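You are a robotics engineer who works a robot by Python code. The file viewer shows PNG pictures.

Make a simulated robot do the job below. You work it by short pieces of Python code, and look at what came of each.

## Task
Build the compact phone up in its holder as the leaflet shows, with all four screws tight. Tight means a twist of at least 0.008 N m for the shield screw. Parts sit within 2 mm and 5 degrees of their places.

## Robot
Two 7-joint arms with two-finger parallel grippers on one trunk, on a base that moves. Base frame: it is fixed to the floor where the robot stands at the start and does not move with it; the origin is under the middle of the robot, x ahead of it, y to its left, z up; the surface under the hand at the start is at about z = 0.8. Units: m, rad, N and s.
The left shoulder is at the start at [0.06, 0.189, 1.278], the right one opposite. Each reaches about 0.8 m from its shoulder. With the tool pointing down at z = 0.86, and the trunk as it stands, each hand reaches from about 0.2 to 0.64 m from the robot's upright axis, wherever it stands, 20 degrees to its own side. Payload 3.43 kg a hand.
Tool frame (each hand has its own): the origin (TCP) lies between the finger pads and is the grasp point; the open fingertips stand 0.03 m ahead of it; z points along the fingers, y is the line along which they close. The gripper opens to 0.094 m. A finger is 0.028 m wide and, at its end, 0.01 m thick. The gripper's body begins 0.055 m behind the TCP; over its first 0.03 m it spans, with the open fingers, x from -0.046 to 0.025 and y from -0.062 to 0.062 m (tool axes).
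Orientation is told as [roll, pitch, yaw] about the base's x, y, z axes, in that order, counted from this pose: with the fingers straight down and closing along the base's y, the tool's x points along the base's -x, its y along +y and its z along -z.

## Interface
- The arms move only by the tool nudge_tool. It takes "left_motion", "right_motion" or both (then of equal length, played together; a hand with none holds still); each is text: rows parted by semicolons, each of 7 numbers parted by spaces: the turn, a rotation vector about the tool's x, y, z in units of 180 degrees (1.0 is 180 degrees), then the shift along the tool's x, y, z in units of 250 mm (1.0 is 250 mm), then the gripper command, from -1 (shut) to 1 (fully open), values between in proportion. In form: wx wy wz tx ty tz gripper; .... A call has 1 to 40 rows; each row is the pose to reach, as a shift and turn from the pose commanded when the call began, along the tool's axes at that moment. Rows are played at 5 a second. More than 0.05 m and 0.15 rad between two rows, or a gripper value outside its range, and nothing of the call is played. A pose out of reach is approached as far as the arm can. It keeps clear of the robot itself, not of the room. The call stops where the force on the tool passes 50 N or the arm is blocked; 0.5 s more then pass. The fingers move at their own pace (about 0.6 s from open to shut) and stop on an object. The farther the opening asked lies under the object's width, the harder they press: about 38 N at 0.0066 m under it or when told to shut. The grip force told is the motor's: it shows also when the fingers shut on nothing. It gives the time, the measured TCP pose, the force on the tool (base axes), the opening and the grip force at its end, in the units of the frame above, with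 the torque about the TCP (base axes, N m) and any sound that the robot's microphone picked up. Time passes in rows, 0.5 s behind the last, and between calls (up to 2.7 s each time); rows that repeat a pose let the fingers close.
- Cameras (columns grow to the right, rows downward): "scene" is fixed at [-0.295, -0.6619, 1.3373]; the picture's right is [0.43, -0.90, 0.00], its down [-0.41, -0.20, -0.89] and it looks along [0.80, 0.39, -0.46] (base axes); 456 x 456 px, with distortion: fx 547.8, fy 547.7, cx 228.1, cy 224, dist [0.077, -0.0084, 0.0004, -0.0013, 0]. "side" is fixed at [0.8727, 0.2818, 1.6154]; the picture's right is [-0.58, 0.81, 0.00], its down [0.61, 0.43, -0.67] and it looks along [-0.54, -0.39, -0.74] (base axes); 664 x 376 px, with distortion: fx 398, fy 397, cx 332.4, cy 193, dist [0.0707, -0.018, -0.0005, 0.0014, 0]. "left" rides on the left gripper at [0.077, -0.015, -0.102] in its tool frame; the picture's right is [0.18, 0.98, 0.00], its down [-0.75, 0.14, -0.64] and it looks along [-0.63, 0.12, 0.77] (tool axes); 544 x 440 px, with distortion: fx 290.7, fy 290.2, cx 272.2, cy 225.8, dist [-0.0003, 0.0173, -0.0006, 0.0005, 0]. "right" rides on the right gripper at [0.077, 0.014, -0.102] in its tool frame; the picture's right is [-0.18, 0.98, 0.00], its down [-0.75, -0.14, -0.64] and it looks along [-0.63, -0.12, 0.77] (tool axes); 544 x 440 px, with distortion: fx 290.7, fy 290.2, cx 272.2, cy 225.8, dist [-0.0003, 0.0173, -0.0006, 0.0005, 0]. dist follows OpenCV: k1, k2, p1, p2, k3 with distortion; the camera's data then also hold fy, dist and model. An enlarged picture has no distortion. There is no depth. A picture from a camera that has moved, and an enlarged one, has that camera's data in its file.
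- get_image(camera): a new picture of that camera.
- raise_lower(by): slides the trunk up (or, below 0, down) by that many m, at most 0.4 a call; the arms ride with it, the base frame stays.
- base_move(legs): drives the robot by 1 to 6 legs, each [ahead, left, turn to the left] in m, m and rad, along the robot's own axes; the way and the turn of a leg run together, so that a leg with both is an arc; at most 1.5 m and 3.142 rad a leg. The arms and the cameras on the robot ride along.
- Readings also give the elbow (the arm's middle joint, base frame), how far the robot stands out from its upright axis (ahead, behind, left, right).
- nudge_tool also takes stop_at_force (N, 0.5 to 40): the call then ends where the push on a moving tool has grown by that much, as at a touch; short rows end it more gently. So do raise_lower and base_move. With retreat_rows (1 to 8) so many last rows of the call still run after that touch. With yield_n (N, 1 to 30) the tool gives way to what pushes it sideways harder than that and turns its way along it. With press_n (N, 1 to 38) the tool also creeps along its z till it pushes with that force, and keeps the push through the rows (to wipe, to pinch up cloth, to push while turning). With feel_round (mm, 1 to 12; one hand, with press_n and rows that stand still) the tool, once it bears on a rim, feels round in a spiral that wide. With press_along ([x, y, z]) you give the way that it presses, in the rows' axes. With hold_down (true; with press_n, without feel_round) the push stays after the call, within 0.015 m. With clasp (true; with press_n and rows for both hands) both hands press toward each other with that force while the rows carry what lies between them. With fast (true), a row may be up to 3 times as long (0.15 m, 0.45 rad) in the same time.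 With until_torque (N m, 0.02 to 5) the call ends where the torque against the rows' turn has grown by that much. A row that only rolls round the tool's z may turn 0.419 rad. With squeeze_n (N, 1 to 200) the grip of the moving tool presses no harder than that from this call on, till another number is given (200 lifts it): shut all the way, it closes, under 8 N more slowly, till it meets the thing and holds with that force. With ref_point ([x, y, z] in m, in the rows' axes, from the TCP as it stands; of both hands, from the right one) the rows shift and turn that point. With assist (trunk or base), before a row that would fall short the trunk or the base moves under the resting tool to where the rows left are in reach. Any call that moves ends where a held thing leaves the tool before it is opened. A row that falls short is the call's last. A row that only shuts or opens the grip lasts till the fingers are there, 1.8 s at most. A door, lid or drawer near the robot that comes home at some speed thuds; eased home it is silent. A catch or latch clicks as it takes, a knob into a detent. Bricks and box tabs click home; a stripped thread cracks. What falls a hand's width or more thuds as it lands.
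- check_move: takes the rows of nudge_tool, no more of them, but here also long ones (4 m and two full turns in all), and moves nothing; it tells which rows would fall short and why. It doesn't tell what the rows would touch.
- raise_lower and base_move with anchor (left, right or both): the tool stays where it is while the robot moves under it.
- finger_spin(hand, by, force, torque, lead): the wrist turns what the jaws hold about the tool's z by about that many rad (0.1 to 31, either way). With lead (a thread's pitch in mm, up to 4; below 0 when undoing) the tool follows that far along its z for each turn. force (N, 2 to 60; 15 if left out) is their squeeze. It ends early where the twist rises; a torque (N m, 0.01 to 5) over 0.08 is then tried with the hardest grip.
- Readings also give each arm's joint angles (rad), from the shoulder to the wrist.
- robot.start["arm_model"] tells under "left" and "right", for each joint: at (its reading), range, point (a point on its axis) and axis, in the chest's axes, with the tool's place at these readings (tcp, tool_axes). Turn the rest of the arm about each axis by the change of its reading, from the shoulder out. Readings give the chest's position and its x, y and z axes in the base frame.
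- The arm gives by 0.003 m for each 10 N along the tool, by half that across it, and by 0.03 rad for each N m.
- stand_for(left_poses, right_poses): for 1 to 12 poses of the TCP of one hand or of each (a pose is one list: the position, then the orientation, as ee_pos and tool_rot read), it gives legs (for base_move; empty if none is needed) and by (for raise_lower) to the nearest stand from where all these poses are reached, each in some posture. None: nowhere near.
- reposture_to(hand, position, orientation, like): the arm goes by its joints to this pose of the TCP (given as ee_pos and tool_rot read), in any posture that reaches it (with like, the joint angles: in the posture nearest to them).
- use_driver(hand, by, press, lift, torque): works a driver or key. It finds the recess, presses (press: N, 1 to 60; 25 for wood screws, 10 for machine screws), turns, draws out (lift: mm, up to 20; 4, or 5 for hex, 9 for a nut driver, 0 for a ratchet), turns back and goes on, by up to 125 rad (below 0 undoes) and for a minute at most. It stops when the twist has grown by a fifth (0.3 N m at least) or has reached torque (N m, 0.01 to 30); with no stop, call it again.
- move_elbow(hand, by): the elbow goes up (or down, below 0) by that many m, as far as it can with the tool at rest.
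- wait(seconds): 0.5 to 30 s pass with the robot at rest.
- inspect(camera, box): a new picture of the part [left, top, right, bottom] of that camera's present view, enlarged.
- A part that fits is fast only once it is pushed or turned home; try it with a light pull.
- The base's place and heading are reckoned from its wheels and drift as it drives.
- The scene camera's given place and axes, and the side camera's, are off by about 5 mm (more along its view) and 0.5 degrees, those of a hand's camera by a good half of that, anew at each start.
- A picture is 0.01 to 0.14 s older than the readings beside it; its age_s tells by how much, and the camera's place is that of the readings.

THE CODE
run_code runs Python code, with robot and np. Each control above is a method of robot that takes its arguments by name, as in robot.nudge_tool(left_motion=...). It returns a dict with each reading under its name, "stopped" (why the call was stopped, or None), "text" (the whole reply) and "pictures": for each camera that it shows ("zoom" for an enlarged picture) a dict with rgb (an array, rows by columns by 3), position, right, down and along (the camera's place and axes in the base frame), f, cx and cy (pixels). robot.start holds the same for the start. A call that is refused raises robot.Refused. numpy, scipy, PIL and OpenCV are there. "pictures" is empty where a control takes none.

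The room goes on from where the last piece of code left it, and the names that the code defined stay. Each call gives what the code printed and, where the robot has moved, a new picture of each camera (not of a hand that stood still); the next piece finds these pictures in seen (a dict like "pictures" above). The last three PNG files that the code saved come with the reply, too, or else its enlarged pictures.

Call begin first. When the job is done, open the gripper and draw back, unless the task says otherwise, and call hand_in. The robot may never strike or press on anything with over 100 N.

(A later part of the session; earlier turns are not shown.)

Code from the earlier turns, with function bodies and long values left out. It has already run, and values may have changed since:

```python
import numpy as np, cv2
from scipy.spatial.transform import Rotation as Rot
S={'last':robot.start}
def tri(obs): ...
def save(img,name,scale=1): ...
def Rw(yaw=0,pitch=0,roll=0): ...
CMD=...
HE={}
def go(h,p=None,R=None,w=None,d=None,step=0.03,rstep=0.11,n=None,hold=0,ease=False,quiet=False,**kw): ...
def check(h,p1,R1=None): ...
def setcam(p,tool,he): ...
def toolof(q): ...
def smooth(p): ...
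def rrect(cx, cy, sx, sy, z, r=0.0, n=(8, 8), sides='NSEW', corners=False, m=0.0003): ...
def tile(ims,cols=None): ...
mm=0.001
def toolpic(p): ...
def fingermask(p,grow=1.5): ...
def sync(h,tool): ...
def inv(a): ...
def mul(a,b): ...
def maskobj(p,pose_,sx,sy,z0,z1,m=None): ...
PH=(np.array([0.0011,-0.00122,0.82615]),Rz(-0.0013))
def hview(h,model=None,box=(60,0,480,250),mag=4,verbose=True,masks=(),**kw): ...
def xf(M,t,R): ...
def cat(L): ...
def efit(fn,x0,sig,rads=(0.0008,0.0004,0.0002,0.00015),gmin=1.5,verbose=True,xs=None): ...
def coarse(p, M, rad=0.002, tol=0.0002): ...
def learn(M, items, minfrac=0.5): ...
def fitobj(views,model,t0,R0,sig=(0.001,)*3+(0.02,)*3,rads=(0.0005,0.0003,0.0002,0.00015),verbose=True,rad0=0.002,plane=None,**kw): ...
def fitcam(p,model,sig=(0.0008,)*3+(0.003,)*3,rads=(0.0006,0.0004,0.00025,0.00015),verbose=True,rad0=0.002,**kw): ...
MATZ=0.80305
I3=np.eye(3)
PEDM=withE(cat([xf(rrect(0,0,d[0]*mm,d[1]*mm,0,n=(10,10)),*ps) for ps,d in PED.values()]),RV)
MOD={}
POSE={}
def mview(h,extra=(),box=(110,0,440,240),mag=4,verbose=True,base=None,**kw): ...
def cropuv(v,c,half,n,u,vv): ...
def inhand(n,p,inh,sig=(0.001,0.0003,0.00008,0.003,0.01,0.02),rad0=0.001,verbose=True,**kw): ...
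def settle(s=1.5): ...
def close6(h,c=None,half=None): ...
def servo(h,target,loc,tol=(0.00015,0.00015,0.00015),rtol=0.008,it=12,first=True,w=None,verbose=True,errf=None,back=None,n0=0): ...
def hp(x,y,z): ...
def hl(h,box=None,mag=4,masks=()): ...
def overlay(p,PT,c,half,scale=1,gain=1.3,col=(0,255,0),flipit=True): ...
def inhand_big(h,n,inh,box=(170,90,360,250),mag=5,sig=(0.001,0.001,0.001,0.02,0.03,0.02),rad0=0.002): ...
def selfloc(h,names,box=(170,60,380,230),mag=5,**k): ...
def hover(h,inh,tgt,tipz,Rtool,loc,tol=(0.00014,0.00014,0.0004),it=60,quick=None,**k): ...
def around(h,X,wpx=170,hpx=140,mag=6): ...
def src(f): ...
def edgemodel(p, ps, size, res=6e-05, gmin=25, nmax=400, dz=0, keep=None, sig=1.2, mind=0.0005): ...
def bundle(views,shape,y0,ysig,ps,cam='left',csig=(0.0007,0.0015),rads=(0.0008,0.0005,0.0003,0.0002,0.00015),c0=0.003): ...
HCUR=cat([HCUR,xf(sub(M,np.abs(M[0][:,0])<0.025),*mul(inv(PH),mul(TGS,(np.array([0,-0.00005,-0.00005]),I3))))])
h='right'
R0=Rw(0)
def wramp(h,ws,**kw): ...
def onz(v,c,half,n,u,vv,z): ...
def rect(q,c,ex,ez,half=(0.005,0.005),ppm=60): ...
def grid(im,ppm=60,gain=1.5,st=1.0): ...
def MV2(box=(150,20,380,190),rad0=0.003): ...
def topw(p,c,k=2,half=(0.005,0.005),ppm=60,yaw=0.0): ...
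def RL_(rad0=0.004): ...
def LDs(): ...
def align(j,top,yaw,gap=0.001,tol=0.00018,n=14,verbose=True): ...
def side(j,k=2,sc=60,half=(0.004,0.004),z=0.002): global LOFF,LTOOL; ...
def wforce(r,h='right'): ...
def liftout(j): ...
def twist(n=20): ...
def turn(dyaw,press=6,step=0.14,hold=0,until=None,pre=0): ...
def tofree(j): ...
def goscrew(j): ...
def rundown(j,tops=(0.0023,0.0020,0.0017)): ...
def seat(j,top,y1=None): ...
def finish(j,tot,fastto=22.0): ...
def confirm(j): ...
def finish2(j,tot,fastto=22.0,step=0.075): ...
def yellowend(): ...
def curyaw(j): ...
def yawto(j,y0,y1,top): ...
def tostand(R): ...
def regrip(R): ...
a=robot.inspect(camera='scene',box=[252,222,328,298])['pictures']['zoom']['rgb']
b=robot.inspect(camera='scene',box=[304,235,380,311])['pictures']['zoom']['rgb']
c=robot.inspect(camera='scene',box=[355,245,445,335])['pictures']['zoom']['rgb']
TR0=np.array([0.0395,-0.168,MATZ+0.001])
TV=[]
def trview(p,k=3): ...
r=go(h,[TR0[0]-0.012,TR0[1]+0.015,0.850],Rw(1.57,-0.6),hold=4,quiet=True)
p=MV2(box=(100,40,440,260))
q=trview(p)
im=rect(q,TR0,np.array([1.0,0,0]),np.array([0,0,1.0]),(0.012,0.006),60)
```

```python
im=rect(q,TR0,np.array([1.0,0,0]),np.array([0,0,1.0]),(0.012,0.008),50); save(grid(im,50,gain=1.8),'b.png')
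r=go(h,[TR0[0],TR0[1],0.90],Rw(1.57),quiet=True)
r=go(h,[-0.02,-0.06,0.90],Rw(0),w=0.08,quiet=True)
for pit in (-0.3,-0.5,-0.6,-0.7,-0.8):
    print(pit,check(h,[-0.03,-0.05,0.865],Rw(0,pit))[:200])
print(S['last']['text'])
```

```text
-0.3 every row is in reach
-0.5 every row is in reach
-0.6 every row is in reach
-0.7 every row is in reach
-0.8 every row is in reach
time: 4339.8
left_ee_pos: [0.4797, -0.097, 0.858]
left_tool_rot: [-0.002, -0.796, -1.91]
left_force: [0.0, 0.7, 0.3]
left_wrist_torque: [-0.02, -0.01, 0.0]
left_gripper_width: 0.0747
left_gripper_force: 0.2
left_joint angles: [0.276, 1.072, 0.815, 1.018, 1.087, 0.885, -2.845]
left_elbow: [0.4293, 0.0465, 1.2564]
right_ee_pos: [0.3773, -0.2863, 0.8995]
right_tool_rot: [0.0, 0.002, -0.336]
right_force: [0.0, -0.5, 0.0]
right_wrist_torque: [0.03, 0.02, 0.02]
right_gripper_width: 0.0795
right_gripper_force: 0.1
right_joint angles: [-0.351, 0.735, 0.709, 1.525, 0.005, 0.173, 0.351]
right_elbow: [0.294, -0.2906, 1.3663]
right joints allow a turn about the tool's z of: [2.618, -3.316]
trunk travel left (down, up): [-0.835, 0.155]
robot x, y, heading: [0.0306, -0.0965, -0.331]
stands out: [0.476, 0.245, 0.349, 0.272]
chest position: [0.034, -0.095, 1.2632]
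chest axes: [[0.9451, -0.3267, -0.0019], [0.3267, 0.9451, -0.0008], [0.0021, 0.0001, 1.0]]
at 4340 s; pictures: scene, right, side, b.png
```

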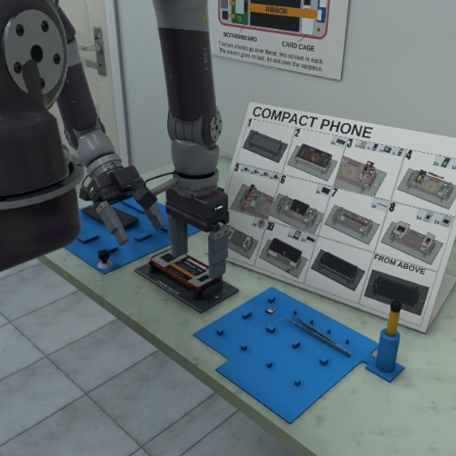

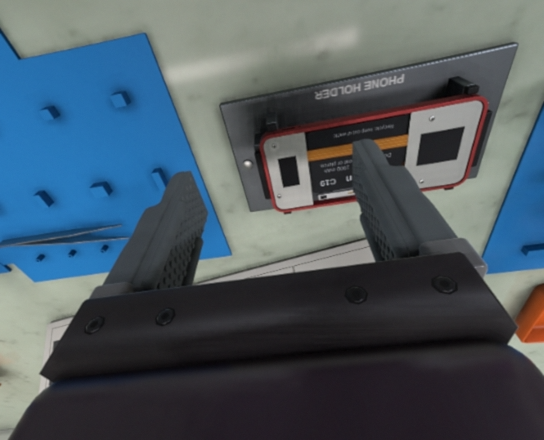

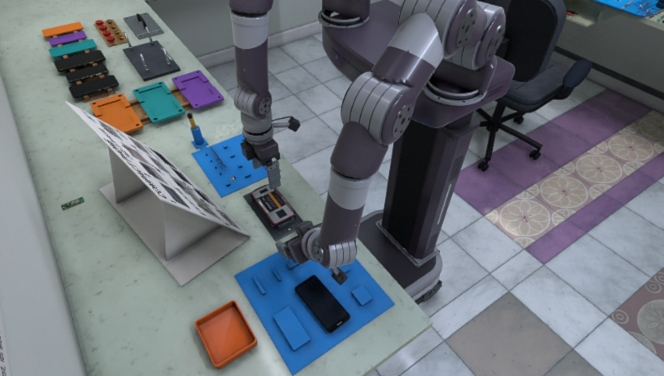

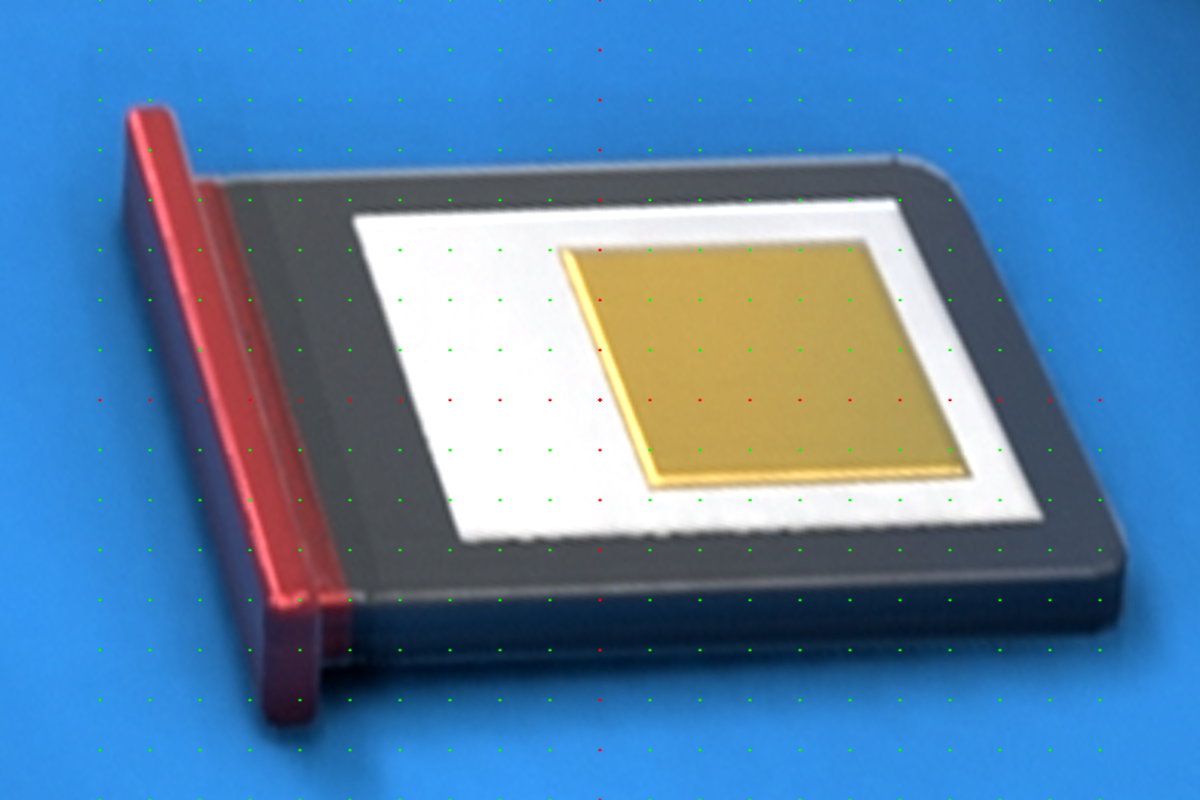

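```python
print(check(h,[-0.068,-0.058,0.851],Rw(0,-0.8)))
r=go(h,[-0.068,-0.058,0.885],Rw(0,-0.8),quiet=True); print(r['stopped'])
r=go(h,[-0.068,-0.058,0.851],Rw(0,-0.8),hold=4,step=0.012,quiet=True); print(r['stopped'],wforce(r))
SL0=hp(-29.7,-44.8,1.2)
p=hview(h,HCUR,box=around(h,hp(-10,-35,4),200,120),mag=5,rad0=0.004); print(p['q_fit'])
def cview(p,X,k=3,hh=None):
    hh=hh or p['cam']; ct=mul(inv(p['tool']),(np.array(X),I3))[0]; qs=[close6(hh,ct) for i in range(k)]
    q=setcam(qs[0],p['tool'],HE[hh]); q['rgb']=np.mean([a['rgb'] for a in qs],0).astype(np.uint8); q.pop('sm',None); return q
qs1=cview(p,SL0+[0,-0.003,0],4)
im=rect(qs1,SL0+[0,-0.004,0],PH[1]@[0,-1.0,0],np.array([0,0,1.0]),(0.016,0.007),50)
save(grid(im,50,gain=2.0),'a.png'); print(qs1['position'],SL0)
```

```text
every row is in reach
None
None [-0.2673  0.0966 -0.18  ]
   cam inl 186/379 tool [-67.75 -56.84 850.48] [-0.0026 -0.8032  0.0067] -cmd [ 0.25  1.16 -0.52] [-1.8 -3.2  4.9]
0.49076517150395776
[-0.1954 -0.0437  0.8663] [-0.0287 -0.046   0.8274]
at 4344 s; pictures: scene, right, side, a.png
```

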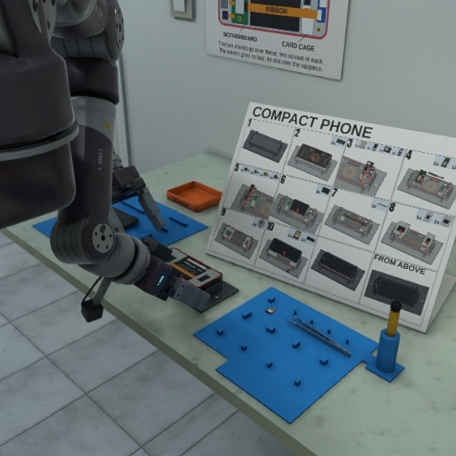

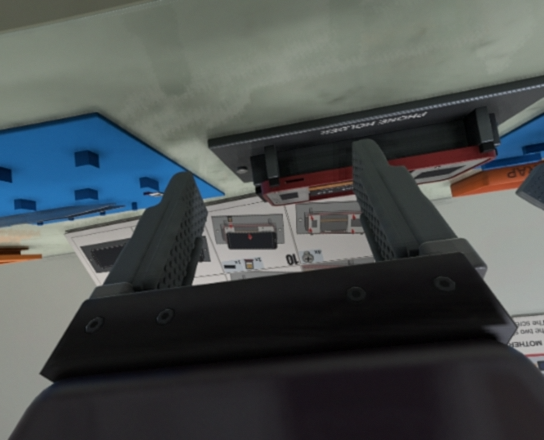

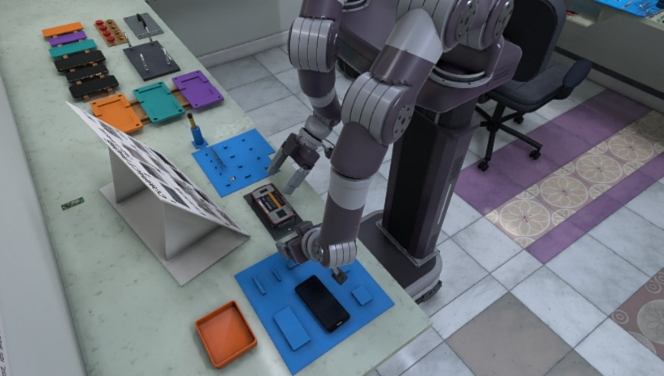

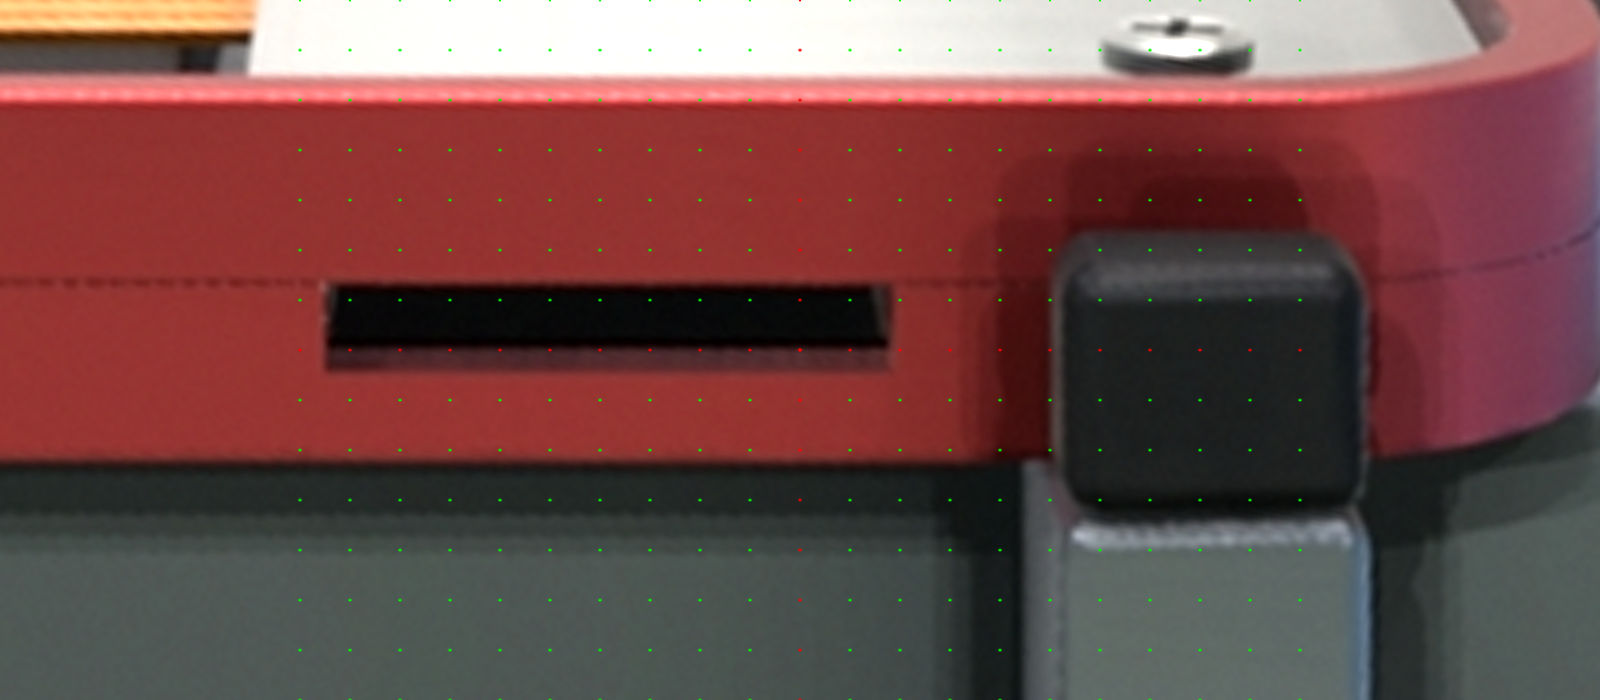

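```python
r=go(h,[-0.068,-0.058,0.895],Rw(0,-0.8),quiet=True)
r=go(h,[0.0,-0.12,0.90],Rw(0),quiet=True)
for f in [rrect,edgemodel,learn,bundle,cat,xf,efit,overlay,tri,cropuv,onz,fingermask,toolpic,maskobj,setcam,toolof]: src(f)
```

```text
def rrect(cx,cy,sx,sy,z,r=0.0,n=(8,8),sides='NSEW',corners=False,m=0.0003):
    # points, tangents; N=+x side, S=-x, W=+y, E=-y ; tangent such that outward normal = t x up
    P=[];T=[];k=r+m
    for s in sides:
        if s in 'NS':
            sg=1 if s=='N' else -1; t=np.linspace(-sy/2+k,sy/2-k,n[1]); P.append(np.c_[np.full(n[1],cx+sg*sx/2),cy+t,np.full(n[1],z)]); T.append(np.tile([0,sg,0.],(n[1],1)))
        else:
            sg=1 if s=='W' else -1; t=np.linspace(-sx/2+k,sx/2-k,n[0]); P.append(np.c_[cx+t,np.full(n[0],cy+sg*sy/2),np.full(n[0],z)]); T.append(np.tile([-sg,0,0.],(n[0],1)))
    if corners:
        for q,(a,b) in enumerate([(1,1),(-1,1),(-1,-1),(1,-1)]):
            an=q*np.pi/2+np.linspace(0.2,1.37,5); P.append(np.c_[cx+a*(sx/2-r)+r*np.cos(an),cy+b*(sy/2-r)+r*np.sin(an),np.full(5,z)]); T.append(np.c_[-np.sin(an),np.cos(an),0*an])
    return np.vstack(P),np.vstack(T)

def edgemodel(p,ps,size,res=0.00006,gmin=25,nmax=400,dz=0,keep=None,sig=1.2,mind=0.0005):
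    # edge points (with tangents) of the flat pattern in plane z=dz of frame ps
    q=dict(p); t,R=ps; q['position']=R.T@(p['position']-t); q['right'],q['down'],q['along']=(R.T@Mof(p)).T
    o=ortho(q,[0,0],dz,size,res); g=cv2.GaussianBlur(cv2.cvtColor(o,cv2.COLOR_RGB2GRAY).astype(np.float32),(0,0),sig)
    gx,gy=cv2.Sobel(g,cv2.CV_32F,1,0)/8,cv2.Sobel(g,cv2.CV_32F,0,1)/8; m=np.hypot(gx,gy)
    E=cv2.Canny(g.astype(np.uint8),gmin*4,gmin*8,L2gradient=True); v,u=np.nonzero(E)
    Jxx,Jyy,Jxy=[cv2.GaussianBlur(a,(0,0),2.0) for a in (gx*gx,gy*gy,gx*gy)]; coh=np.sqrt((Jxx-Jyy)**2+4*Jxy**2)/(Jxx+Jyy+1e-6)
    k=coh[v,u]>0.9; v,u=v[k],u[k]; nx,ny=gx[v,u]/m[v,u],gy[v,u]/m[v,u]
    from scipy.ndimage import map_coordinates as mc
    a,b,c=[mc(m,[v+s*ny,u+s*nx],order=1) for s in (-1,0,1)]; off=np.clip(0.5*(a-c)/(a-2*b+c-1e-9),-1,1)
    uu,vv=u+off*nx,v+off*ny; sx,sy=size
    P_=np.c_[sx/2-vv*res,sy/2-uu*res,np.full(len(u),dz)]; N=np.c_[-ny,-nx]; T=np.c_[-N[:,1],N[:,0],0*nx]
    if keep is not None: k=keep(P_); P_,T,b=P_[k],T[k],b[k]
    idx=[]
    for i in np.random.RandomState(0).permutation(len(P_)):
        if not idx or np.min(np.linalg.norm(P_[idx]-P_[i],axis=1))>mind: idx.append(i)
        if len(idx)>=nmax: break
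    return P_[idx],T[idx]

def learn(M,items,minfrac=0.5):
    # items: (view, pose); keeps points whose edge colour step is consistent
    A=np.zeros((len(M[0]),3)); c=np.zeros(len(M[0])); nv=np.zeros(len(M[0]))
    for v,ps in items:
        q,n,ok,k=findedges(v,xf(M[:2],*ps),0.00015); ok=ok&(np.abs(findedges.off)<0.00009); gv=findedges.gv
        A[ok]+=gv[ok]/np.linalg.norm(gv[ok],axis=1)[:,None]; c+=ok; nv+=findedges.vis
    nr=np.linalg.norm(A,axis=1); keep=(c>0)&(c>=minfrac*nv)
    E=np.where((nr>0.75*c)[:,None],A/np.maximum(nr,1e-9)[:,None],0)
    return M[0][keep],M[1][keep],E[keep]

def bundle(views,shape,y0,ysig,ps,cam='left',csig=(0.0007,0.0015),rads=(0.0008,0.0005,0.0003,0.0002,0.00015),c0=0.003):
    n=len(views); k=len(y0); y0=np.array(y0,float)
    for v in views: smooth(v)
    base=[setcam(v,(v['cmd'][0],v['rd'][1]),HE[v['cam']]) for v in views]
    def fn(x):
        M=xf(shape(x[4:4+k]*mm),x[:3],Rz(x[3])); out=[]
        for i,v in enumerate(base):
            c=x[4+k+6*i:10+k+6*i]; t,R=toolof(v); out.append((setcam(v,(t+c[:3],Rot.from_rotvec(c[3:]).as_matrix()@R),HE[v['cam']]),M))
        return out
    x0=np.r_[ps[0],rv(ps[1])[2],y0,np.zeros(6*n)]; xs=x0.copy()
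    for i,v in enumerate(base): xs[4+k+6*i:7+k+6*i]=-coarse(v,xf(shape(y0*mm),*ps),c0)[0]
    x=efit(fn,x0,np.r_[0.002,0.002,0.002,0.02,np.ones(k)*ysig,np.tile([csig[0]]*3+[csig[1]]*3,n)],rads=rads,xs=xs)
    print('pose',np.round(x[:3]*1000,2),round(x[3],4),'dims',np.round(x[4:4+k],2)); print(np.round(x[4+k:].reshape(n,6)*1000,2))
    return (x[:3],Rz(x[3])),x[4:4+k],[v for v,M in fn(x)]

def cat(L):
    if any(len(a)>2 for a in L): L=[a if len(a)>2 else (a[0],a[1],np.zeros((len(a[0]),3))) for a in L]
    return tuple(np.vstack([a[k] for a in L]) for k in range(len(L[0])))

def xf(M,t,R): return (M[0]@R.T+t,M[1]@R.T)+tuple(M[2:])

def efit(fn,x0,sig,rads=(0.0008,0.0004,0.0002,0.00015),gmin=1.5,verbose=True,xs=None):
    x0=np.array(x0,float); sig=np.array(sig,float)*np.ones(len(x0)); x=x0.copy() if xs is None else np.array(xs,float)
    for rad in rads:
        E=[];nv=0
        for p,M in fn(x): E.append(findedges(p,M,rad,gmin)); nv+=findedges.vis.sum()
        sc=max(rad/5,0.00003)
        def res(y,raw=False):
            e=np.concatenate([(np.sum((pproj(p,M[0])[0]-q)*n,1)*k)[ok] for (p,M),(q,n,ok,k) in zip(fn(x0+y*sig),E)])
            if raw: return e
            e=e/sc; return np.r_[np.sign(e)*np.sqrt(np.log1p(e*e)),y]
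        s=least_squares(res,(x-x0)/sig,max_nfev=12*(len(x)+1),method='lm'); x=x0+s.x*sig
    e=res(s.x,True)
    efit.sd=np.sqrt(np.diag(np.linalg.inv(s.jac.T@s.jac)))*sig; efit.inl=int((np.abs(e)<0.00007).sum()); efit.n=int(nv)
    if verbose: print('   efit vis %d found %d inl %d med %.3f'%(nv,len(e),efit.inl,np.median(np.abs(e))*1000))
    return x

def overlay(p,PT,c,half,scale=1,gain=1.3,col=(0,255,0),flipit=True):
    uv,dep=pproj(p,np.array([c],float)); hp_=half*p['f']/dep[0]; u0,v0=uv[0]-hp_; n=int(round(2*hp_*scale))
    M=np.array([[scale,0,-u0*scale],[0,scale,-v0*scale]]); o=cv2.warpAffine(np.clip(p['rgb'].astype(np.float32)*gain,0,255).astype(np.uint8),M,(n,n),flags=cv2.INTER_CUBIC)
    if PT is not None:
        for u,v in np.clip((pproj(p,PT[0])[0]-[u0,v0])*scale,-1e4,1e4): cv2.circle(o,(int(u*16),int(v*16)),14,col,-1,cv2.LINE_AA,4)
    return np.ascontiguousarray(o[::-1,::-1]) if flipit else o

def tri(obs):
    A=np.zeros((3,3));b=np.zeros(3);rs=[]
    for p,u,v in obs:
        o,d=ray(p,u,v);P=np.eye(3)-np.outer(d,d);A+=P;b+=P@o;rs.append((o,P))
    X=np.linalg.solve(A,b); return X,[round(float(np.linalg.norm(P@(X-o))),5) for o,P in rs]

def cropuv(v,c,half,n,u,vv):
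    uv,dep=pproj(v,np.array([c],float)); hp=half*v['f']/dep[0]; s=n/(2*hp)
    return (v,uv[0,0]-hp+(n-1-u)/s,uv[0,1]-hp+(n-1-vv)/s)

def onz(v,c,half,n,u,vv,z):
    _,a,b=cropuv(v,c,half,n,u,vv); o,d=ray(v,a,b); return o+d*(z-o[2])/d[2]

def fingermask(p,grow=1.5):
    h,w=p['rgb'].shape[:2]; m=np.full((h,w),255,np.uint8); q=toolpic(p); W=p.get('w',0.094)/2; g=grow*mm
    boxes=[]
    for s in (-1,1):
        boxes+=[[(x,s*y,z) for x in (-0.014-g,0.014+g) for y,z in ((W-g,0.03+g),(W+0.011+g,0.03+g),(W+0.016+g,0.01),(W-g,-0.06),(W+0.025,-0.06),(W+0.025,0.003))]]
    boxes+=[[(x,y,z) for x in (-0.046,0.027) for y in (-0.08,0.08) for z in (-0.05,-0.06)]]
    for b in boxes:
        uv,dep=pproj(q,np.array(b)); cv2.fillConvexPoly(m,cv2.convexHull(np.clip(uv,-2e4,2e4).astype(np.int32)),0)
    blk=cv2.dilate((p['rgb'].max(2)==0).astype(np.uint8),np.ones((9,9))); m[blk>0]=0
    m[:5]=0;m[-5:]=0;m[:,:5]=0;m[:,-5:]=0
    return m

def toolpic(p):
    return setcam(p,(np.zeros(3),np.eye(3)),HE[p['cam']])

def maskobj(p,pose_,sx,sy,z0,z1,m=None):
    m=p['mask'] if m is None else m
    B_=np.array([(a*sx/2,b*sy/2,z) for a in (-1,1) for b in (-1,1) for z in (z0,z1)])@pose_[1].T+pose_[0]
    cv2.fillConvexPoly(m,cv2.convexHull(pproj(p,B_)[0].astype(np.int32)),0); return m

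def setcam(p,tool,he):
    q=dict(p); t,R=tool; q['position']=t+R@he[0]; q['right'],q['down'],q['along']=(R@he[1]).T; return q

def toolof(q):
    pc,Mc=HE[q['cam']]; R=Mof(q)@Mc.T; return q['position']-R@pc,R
at 4347 s; pictures: scene, right, side
```

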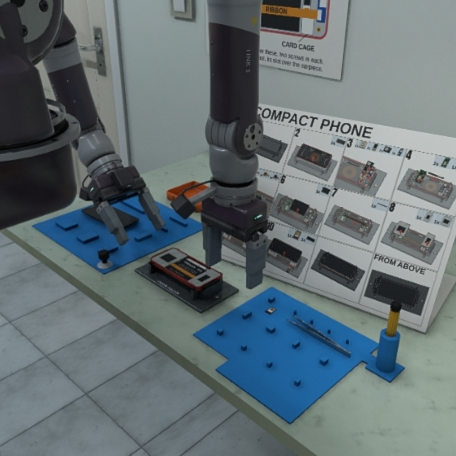

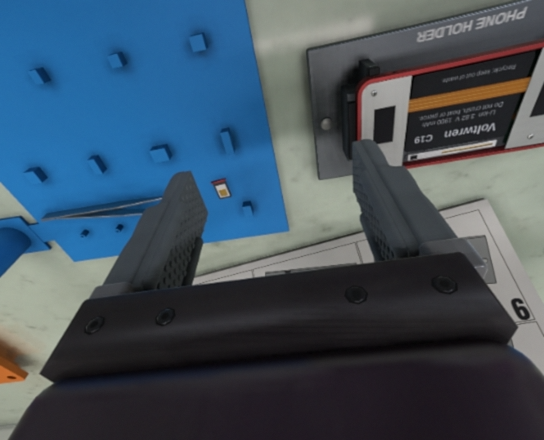

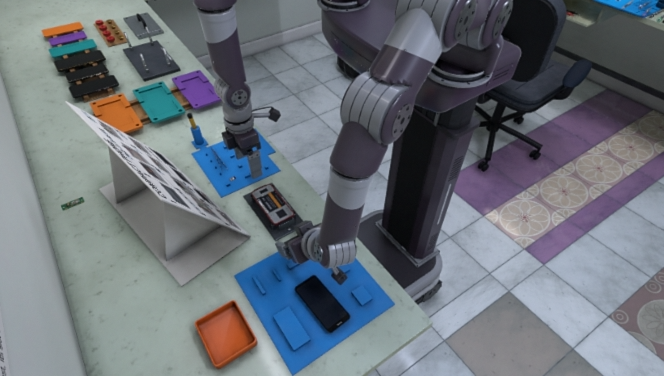

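```python
def trshape(y):
    cw,cl,gx,gw,gl,nose,bw,fi,fo,fw,fh,th,fb=y
    L=[rrect(0,0,cl,cw,0,n=(10,8)),rrect(gx,0,gl,gw,0.00003,n=(6,6)),
       rrect((nose-fi)/2,0,nose+fi,bw,-0.00005,r=0.001,n=(12,8),sides='NEW'),
       rrect((nose-fi)/2,0,nose+fi,bw,-th,r=0.001,n=(12,8),sides='E'),
       rrect(-(fi+fo)/2,0,fo-fi,fw,fh,n=(2,10),sides='NSEW',m=0.0002),
       rrect(-(fi+fo)/2,0,fo-fi,fw,-fb,n=(3,10),sides='SE',m=0.0002)]
    return cat(L)
y0=np.array([8.05,11.45,1.5,6.0,6.4,7.13,10.5,9.0,10.0,12.6,0.6,1.4,2.0])
for v in TV: v['mask']=fingermask(v); smooth(v)
Rt0=Rot.from_euler('xyz',[0,0.04,0.072]).as_matrix(); t0=np.array([0.0412,-0.1678,0.80475])
def fn(x):
    M=xf(trshape(x[6:19]*mm),x[:3],Rot.from_rotvec(x[3:6]).as_matrix()@Rt0); out=[]
    for i,v in enumerate(TV):
        t,R=toolof(v); out.append((setcam(v,(t+(x[19:22] if i else 0),R),HE['right']),M))
    return out
x0=np.r_[t0,0,0,0,y0,0,0,0]; xs=x0.copy()
xs[:3]+=coarse(TV[0],xf(trshape(y0*mm),t0,Rt0),0.002)[0]; xs[19:22]=-coarse(TV[1],xf(trshape(y0*mm),xs[:3],Rt0),0.002)[0]; print(np.round(xs[:3]*1000,2),np.round(xs[19:]*1000,2))
x=efit(fn,x0,np.r_[0.001,0.001,0.0002,0.003,0.02,0.02,np.ones(13)*0.15,[0.0007]*3],rads=(0.0004,0.0003,0.0002,0.00015),xs=xs)
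print(np.round(x[:6]*1000,2),np.round(x[6:19],2),np.round(x[19:]*1000,2))
o=fn(x); save(tile([overlay(v,M,x[:3]-[0.0015,0,0],0.012,scale=2.6,gain=1.6) for v,M in o]),'a.png')
```

```text
[  41.22 -167.7   804.75] [-0.07  0.07  0.2 ]
   efit vis 282 found 276 inl 240 med 0.011
[  41.19 -167.71  804.77    0.85  -13.79    1.49] [ 8.05 11.53  1.48  5.96  6.49  7.2  10.7   8.93 10.01 12.58  0.63  1.51  1.78] [-0.06  0.15  0.08]
at 4347 s; pictures: a.png
```

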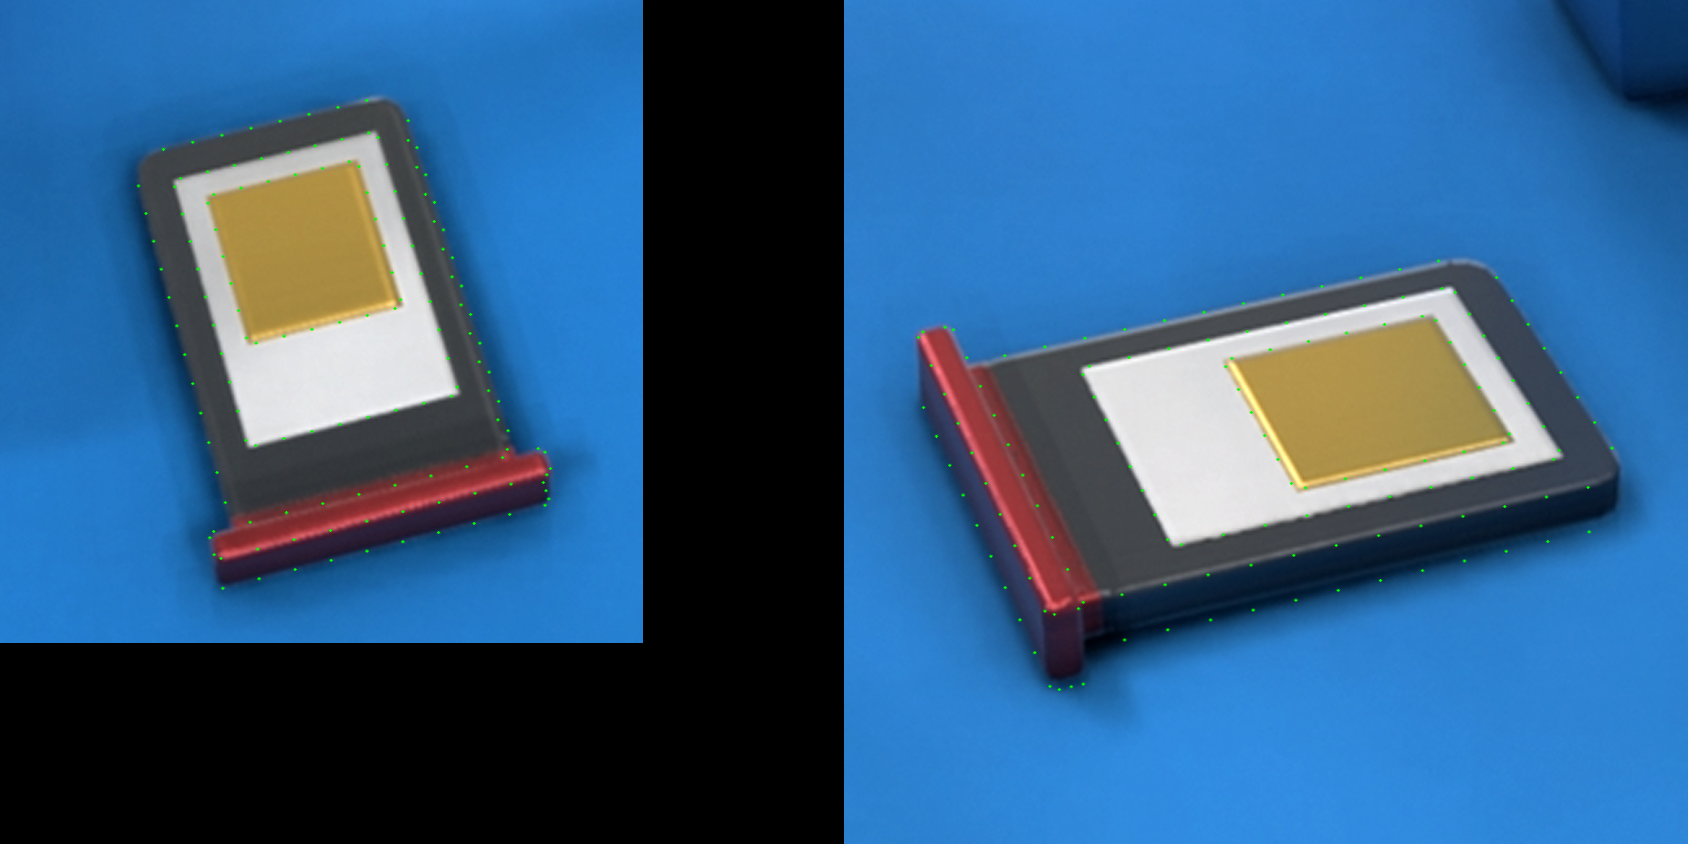

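```python
POSE['tray']=(x[:3].copy(),Rot.from_euler('xyz',[0,0.032,0.0735]).as_matrix())
M=cat([rrect(0,0,0.01153,0.00805,0,n=(16,12)),rrect(0.00148,0,0.00649,0.00596,0.00003,n=(10,10)),rrect(-0.00087,0,0.01613,0.0106,-0.00005,r=0.001,n=(16,12),sides='NEW'),
       rrect(-0.00947,0,0.00105,0.0126,0.00058,n=(2,12),sides='SEW',m=0.0002)])
o=fn(x); MOD['tray']=learn(M,[(o[0][0],POSE['tray'])]); print(len(M[0]),len(MOD['tray'][0]))
P=PEDM[0]*1000; k=(np.abs(P[:,0])<25)&(np.abs(P[:,1]+151)<20); print(P[k].min(0),P[k].max(0))
k=(np.abs(P[:,0])<25)&(np.abs(P[:,1]+201)<20); print(P[k].min(0),P[k].max(0))
k=(np.abs(P[:,0]-60)<25)&(np.abs(P[:,1]+151)<20); print(P[k].min(0),P[k].max(0))
r=go(h,[0.03,-0.168,0.86],Rw(0),hold=4,quiet=True); p=MV2(box=(100,20,440,220)); print(p['q_fit']); sync(h,p['tool'])
im=rect(p,np.array([0.02,-0.175,0.811]),np.array([0,-1.0,0]),np.array([1.0,0,0]),(0.04,0.05),10)
im=np.ascontiguousarray(np.clip(im*1.3,0,255).astype(np.uint8))
for a in range(-20,71,10): cv2.line(im,(0,int((70-a)*10)),(800,int((70-a)*10)),(255,255,0),1); cv2.putText(im,str(a),(2,int((70-a)*10)-2),0,0.5,(255,255,0))
for b in range(-210,-139,10): cv2.line(im,(int((-135-b)*10),0),(int((-135-b)*10),1000),(255,255,0),1); cv2.putText(im,str(b),(int((-135-b)*10)+2,14),0,0.5,(255,255,0))
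save(im,'a.png')
```

```text
156 145
[  -7.569  -154.0494  810.8785] [   8.7079 -148.4537  810.8785]
[  -4.1784 -206.9034  810.8919] [   5.2046 -195.5319  810.8919]
[  55.3063 -154.7407  810.8628] [  65.7082 -147.9052  810.8628]
0.7853107344632768
at 4349 s; pictures: scene, right, side, a.png
```

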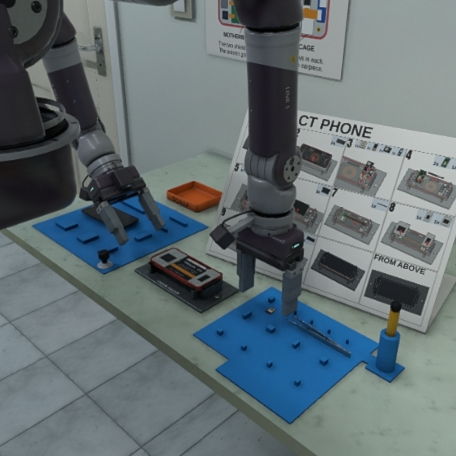

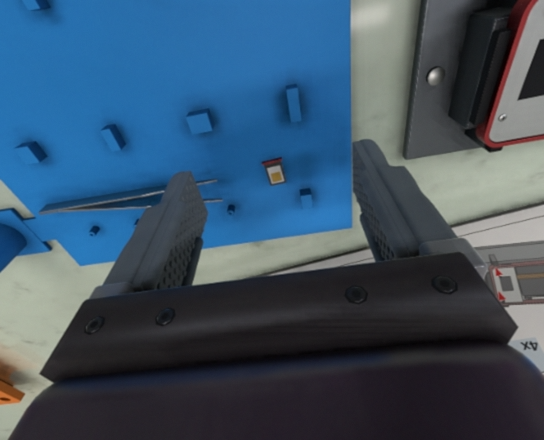

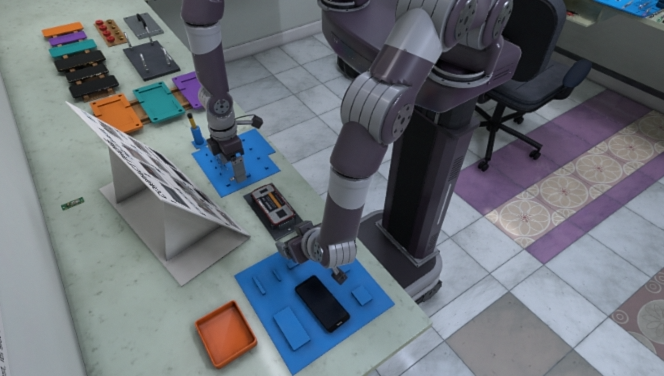

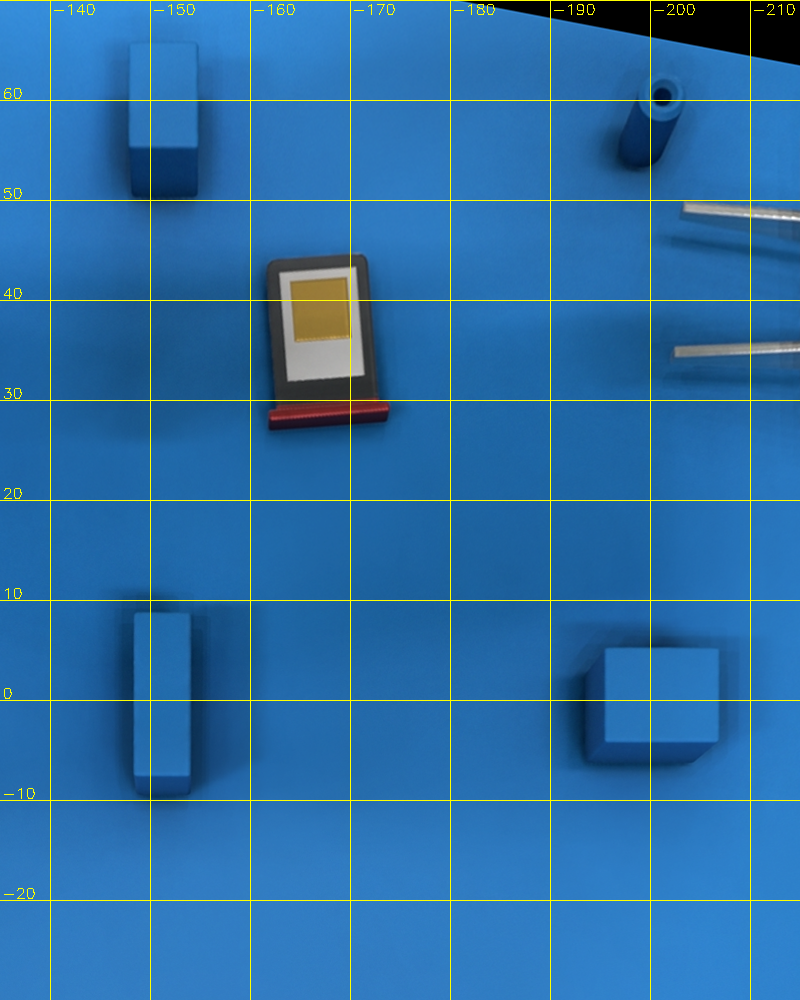

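```python
c=POSE['tray']; FL=mul(c,(np.array([-0.00947,0,0]),I3))[0]; Rg=Rw(0.0735,0.036)
cpt=np.array([-0.007,0,0.0299]); Tg=(np.r_[FL[:2],MATZ+0.00025]-Rg@cpt,Rg); print(np.round(Tg[0]*1000,2))
go(h,Tg[0]+[0,0,0.022],Rg,w=0.020,n=4,hold=3,quiet=True)
go(h,Tg[0]+[0,0,0.012],Rg,step=0.006,hold=4,quiet=True)
LT=lambda:mview(h,['tray'],box=(150,40,400,200),mag=5,verbose=False,rad0=0.003)
p=LT(); print(p['q_fit'],np.round((p['tool'][0]-CMD[h][0])*1000,2)); sync(h,p['tool'])
p=servo(h,(Tg[0]+[0,0,0.0015],Rg),LT,tol=(0.0005,0.0004,0.0006),rtol=0.005,it=6); sync(h,p['tool']); print(np.round(wforce(S['last']),1),S['last'][h+'_gripper_width'])
save(overlay(p,xf(MOD['tray'],*c),c[0]-[0.012,0,0],0.028,scale=1.5,gain=1.5),'a.png')
```

```text
[  25.84 -168.83  833.43]
0.8514285714285714 [ 1.17 -0.29  0.15]
   servo True n=3 [[-0.66, -0.2, -0.43], ['again', 0.44, -0.37, -0.06]] turn [-1.2  1.4  1.8] fit 0.82 29s
[ 0.  -0.1 -0.2] 0.0198
at 4356 s; pictures: scene, right, side, a.png
```

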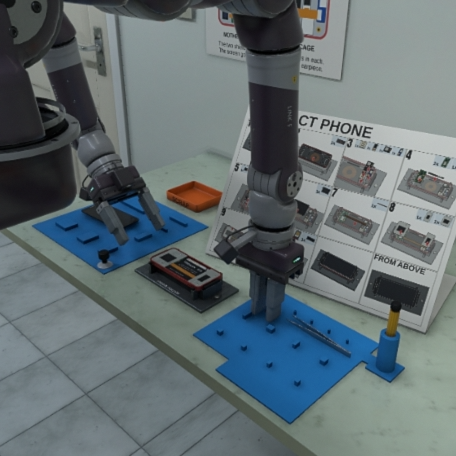

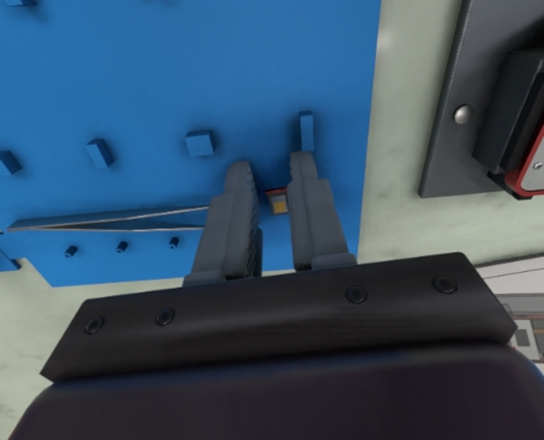

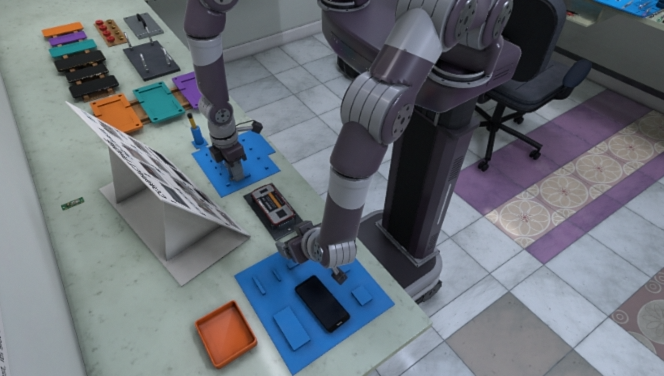

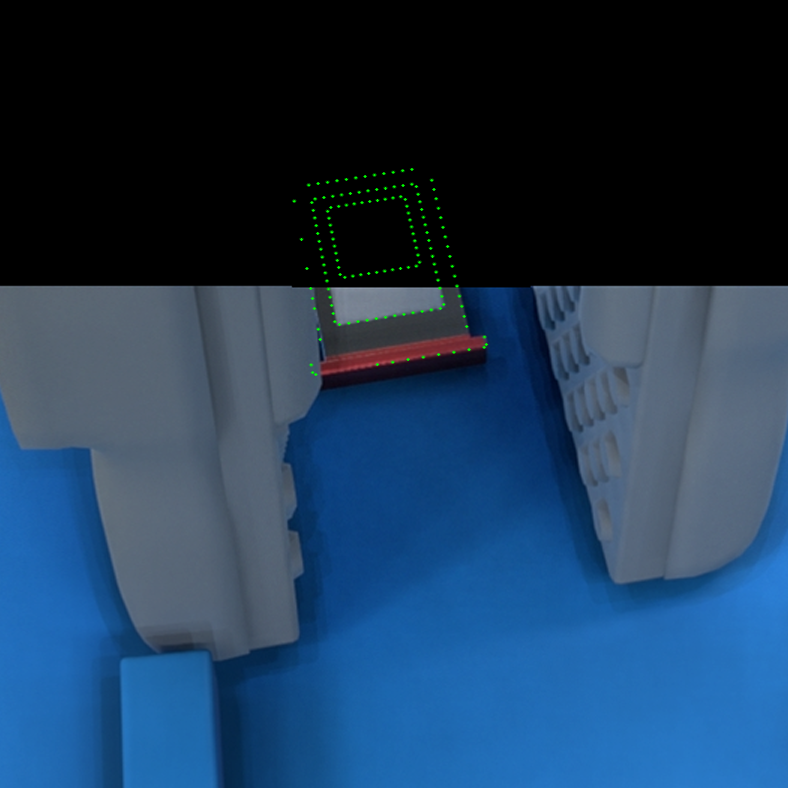

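```python
LT=lambda:mview(h,['tray'],box=(150,60,400,235),mag=5,verbose=False,rad0=0.003)
r=go(h,np.r_[CMD[h][0][:2],Tg[0][2]-0.0004],n=2,hold=5,quiet=True); print(np.round(wforce(r),1))
p=LT(); print(p['q_fit'],np.round((p['tool'][0]-Tg[0])*1000,2))
for k in range(3):
    if wforce(r)[2]>0.5 or p['tool'][0][2]<Tg[0][2]+0.0001: break
    r=go(h,d=[0,0,-0.0005],n=1,hold=4,quiet=True); p=LT(); print(np.round(wforce(r),1),np.round((p['tool'][0]-Tg[0])*1000,2))
known=mul(inv(p['tool']),c); print('known',np.round(known[0]*1000,2),np.round(Rot.from_matrix(R0@known[1]).as_euler('xyz'),4))
r=wramp(h,[0.0104]*6); print(r[h+'_gripper_width'],r[h+'_gripper_force'],np.round(wforce(r),1))
r=go(h,d=[0,0,0.02],step=0.004,hold=3)
IT=inhand_big(h,'tray',known,box=(225,165,325,245),mag=6); print(np.round(Rot.from_matrix(R0@IT[1]).as_euler('xyz'),4))
q=toolpic(inhand_big.q); save(overlay(q,xf(MOD['tray'],*IT),IT[0],0.015,scale=2.5,gain=1.5),'a.png')
```

```text
[-1.  -0.3  1.6]
0.6428571428571429 [-0.02  0.11  0.1 ]
known [-16.48  -0.11  28.16] [ 0.001  -0.0059 -0.0021]
0.0122 6.4 [-0.5 -0.3  2.4]
R t=4361 cmd [  26.29 -169.2   853.03] [-0.001  0.037  0.075] rd-cmd [-1.   0.7 -1.1] F [0.1 0.1 0. ] w=12.2 gf=5.8  
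   in hand [-17.09   0.57  26.4 ] [ 38.2  21.  -15.7] 40/93
[-0.0371  0.0154  0.0134]
at 4361 s; pictures: scene, right, side, a.png
```

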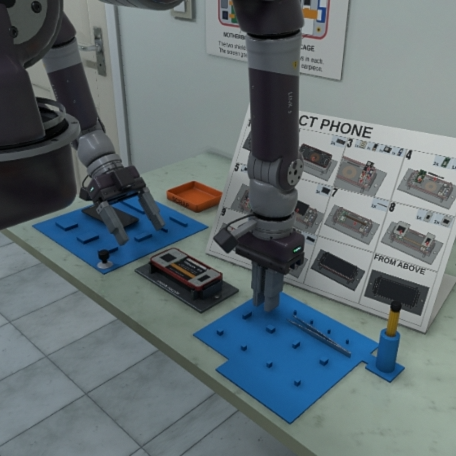

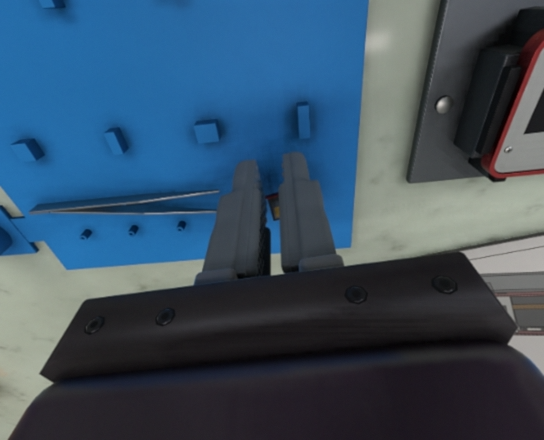

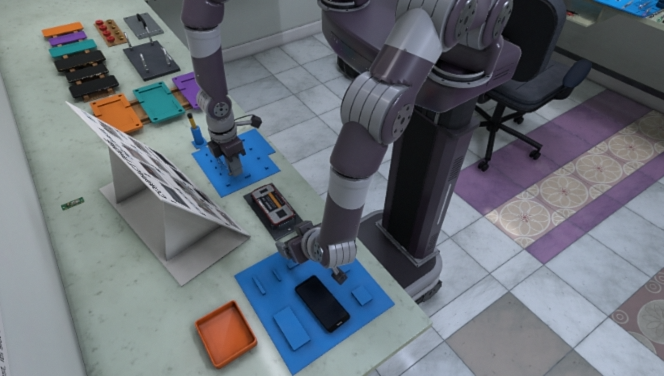

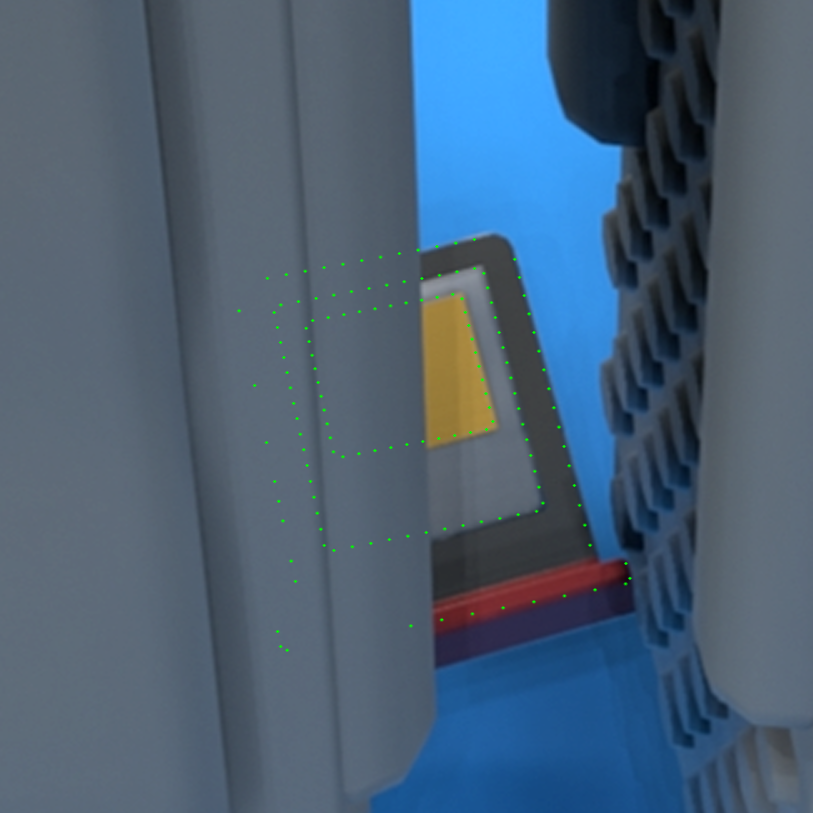

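```python
r=go(h,d=[0,0,-0.017],step=0.004,hold=3,quiet=True); print(np.round(wforce(r),1))
qa=toolpic(close6(h,IT[0]))
r=wramp(h,[0.0068]*6,squeeze_n=16); print(r[h+'_gripper_width'],r[h+'_gripper_force'],np.round(wforce(r),1))
settle(3)
qb=toolpic(close6(h,IT[0]))
IT=inhand_big(h,'tray',known,box=(225,165,325,245),mag=6,sig=(0.001,0.001,0.00015,0.005,0.02,0.02)); print(np.round(Rot.from_matrix(R0@IT[1]).as_euler('xyz'),4))
save(tile([overlay(q,xf(MOD['tray'],*IT),IT[0],0.015,scale=2.5,gain=1.5) for q in (qa,qb)]),'a.png')
```

```text
[0.3 0.4 0. ]
0.0117 13.6 [-0.  -0.1 -0.2]
   in hand [-18.18   0.11  28.15] [  0.6 -15.  -32.7] 30/93
[ 0.0002 -0.0209  0.0306]
at 4367 s; pictures: scene, right, side, a.png
```

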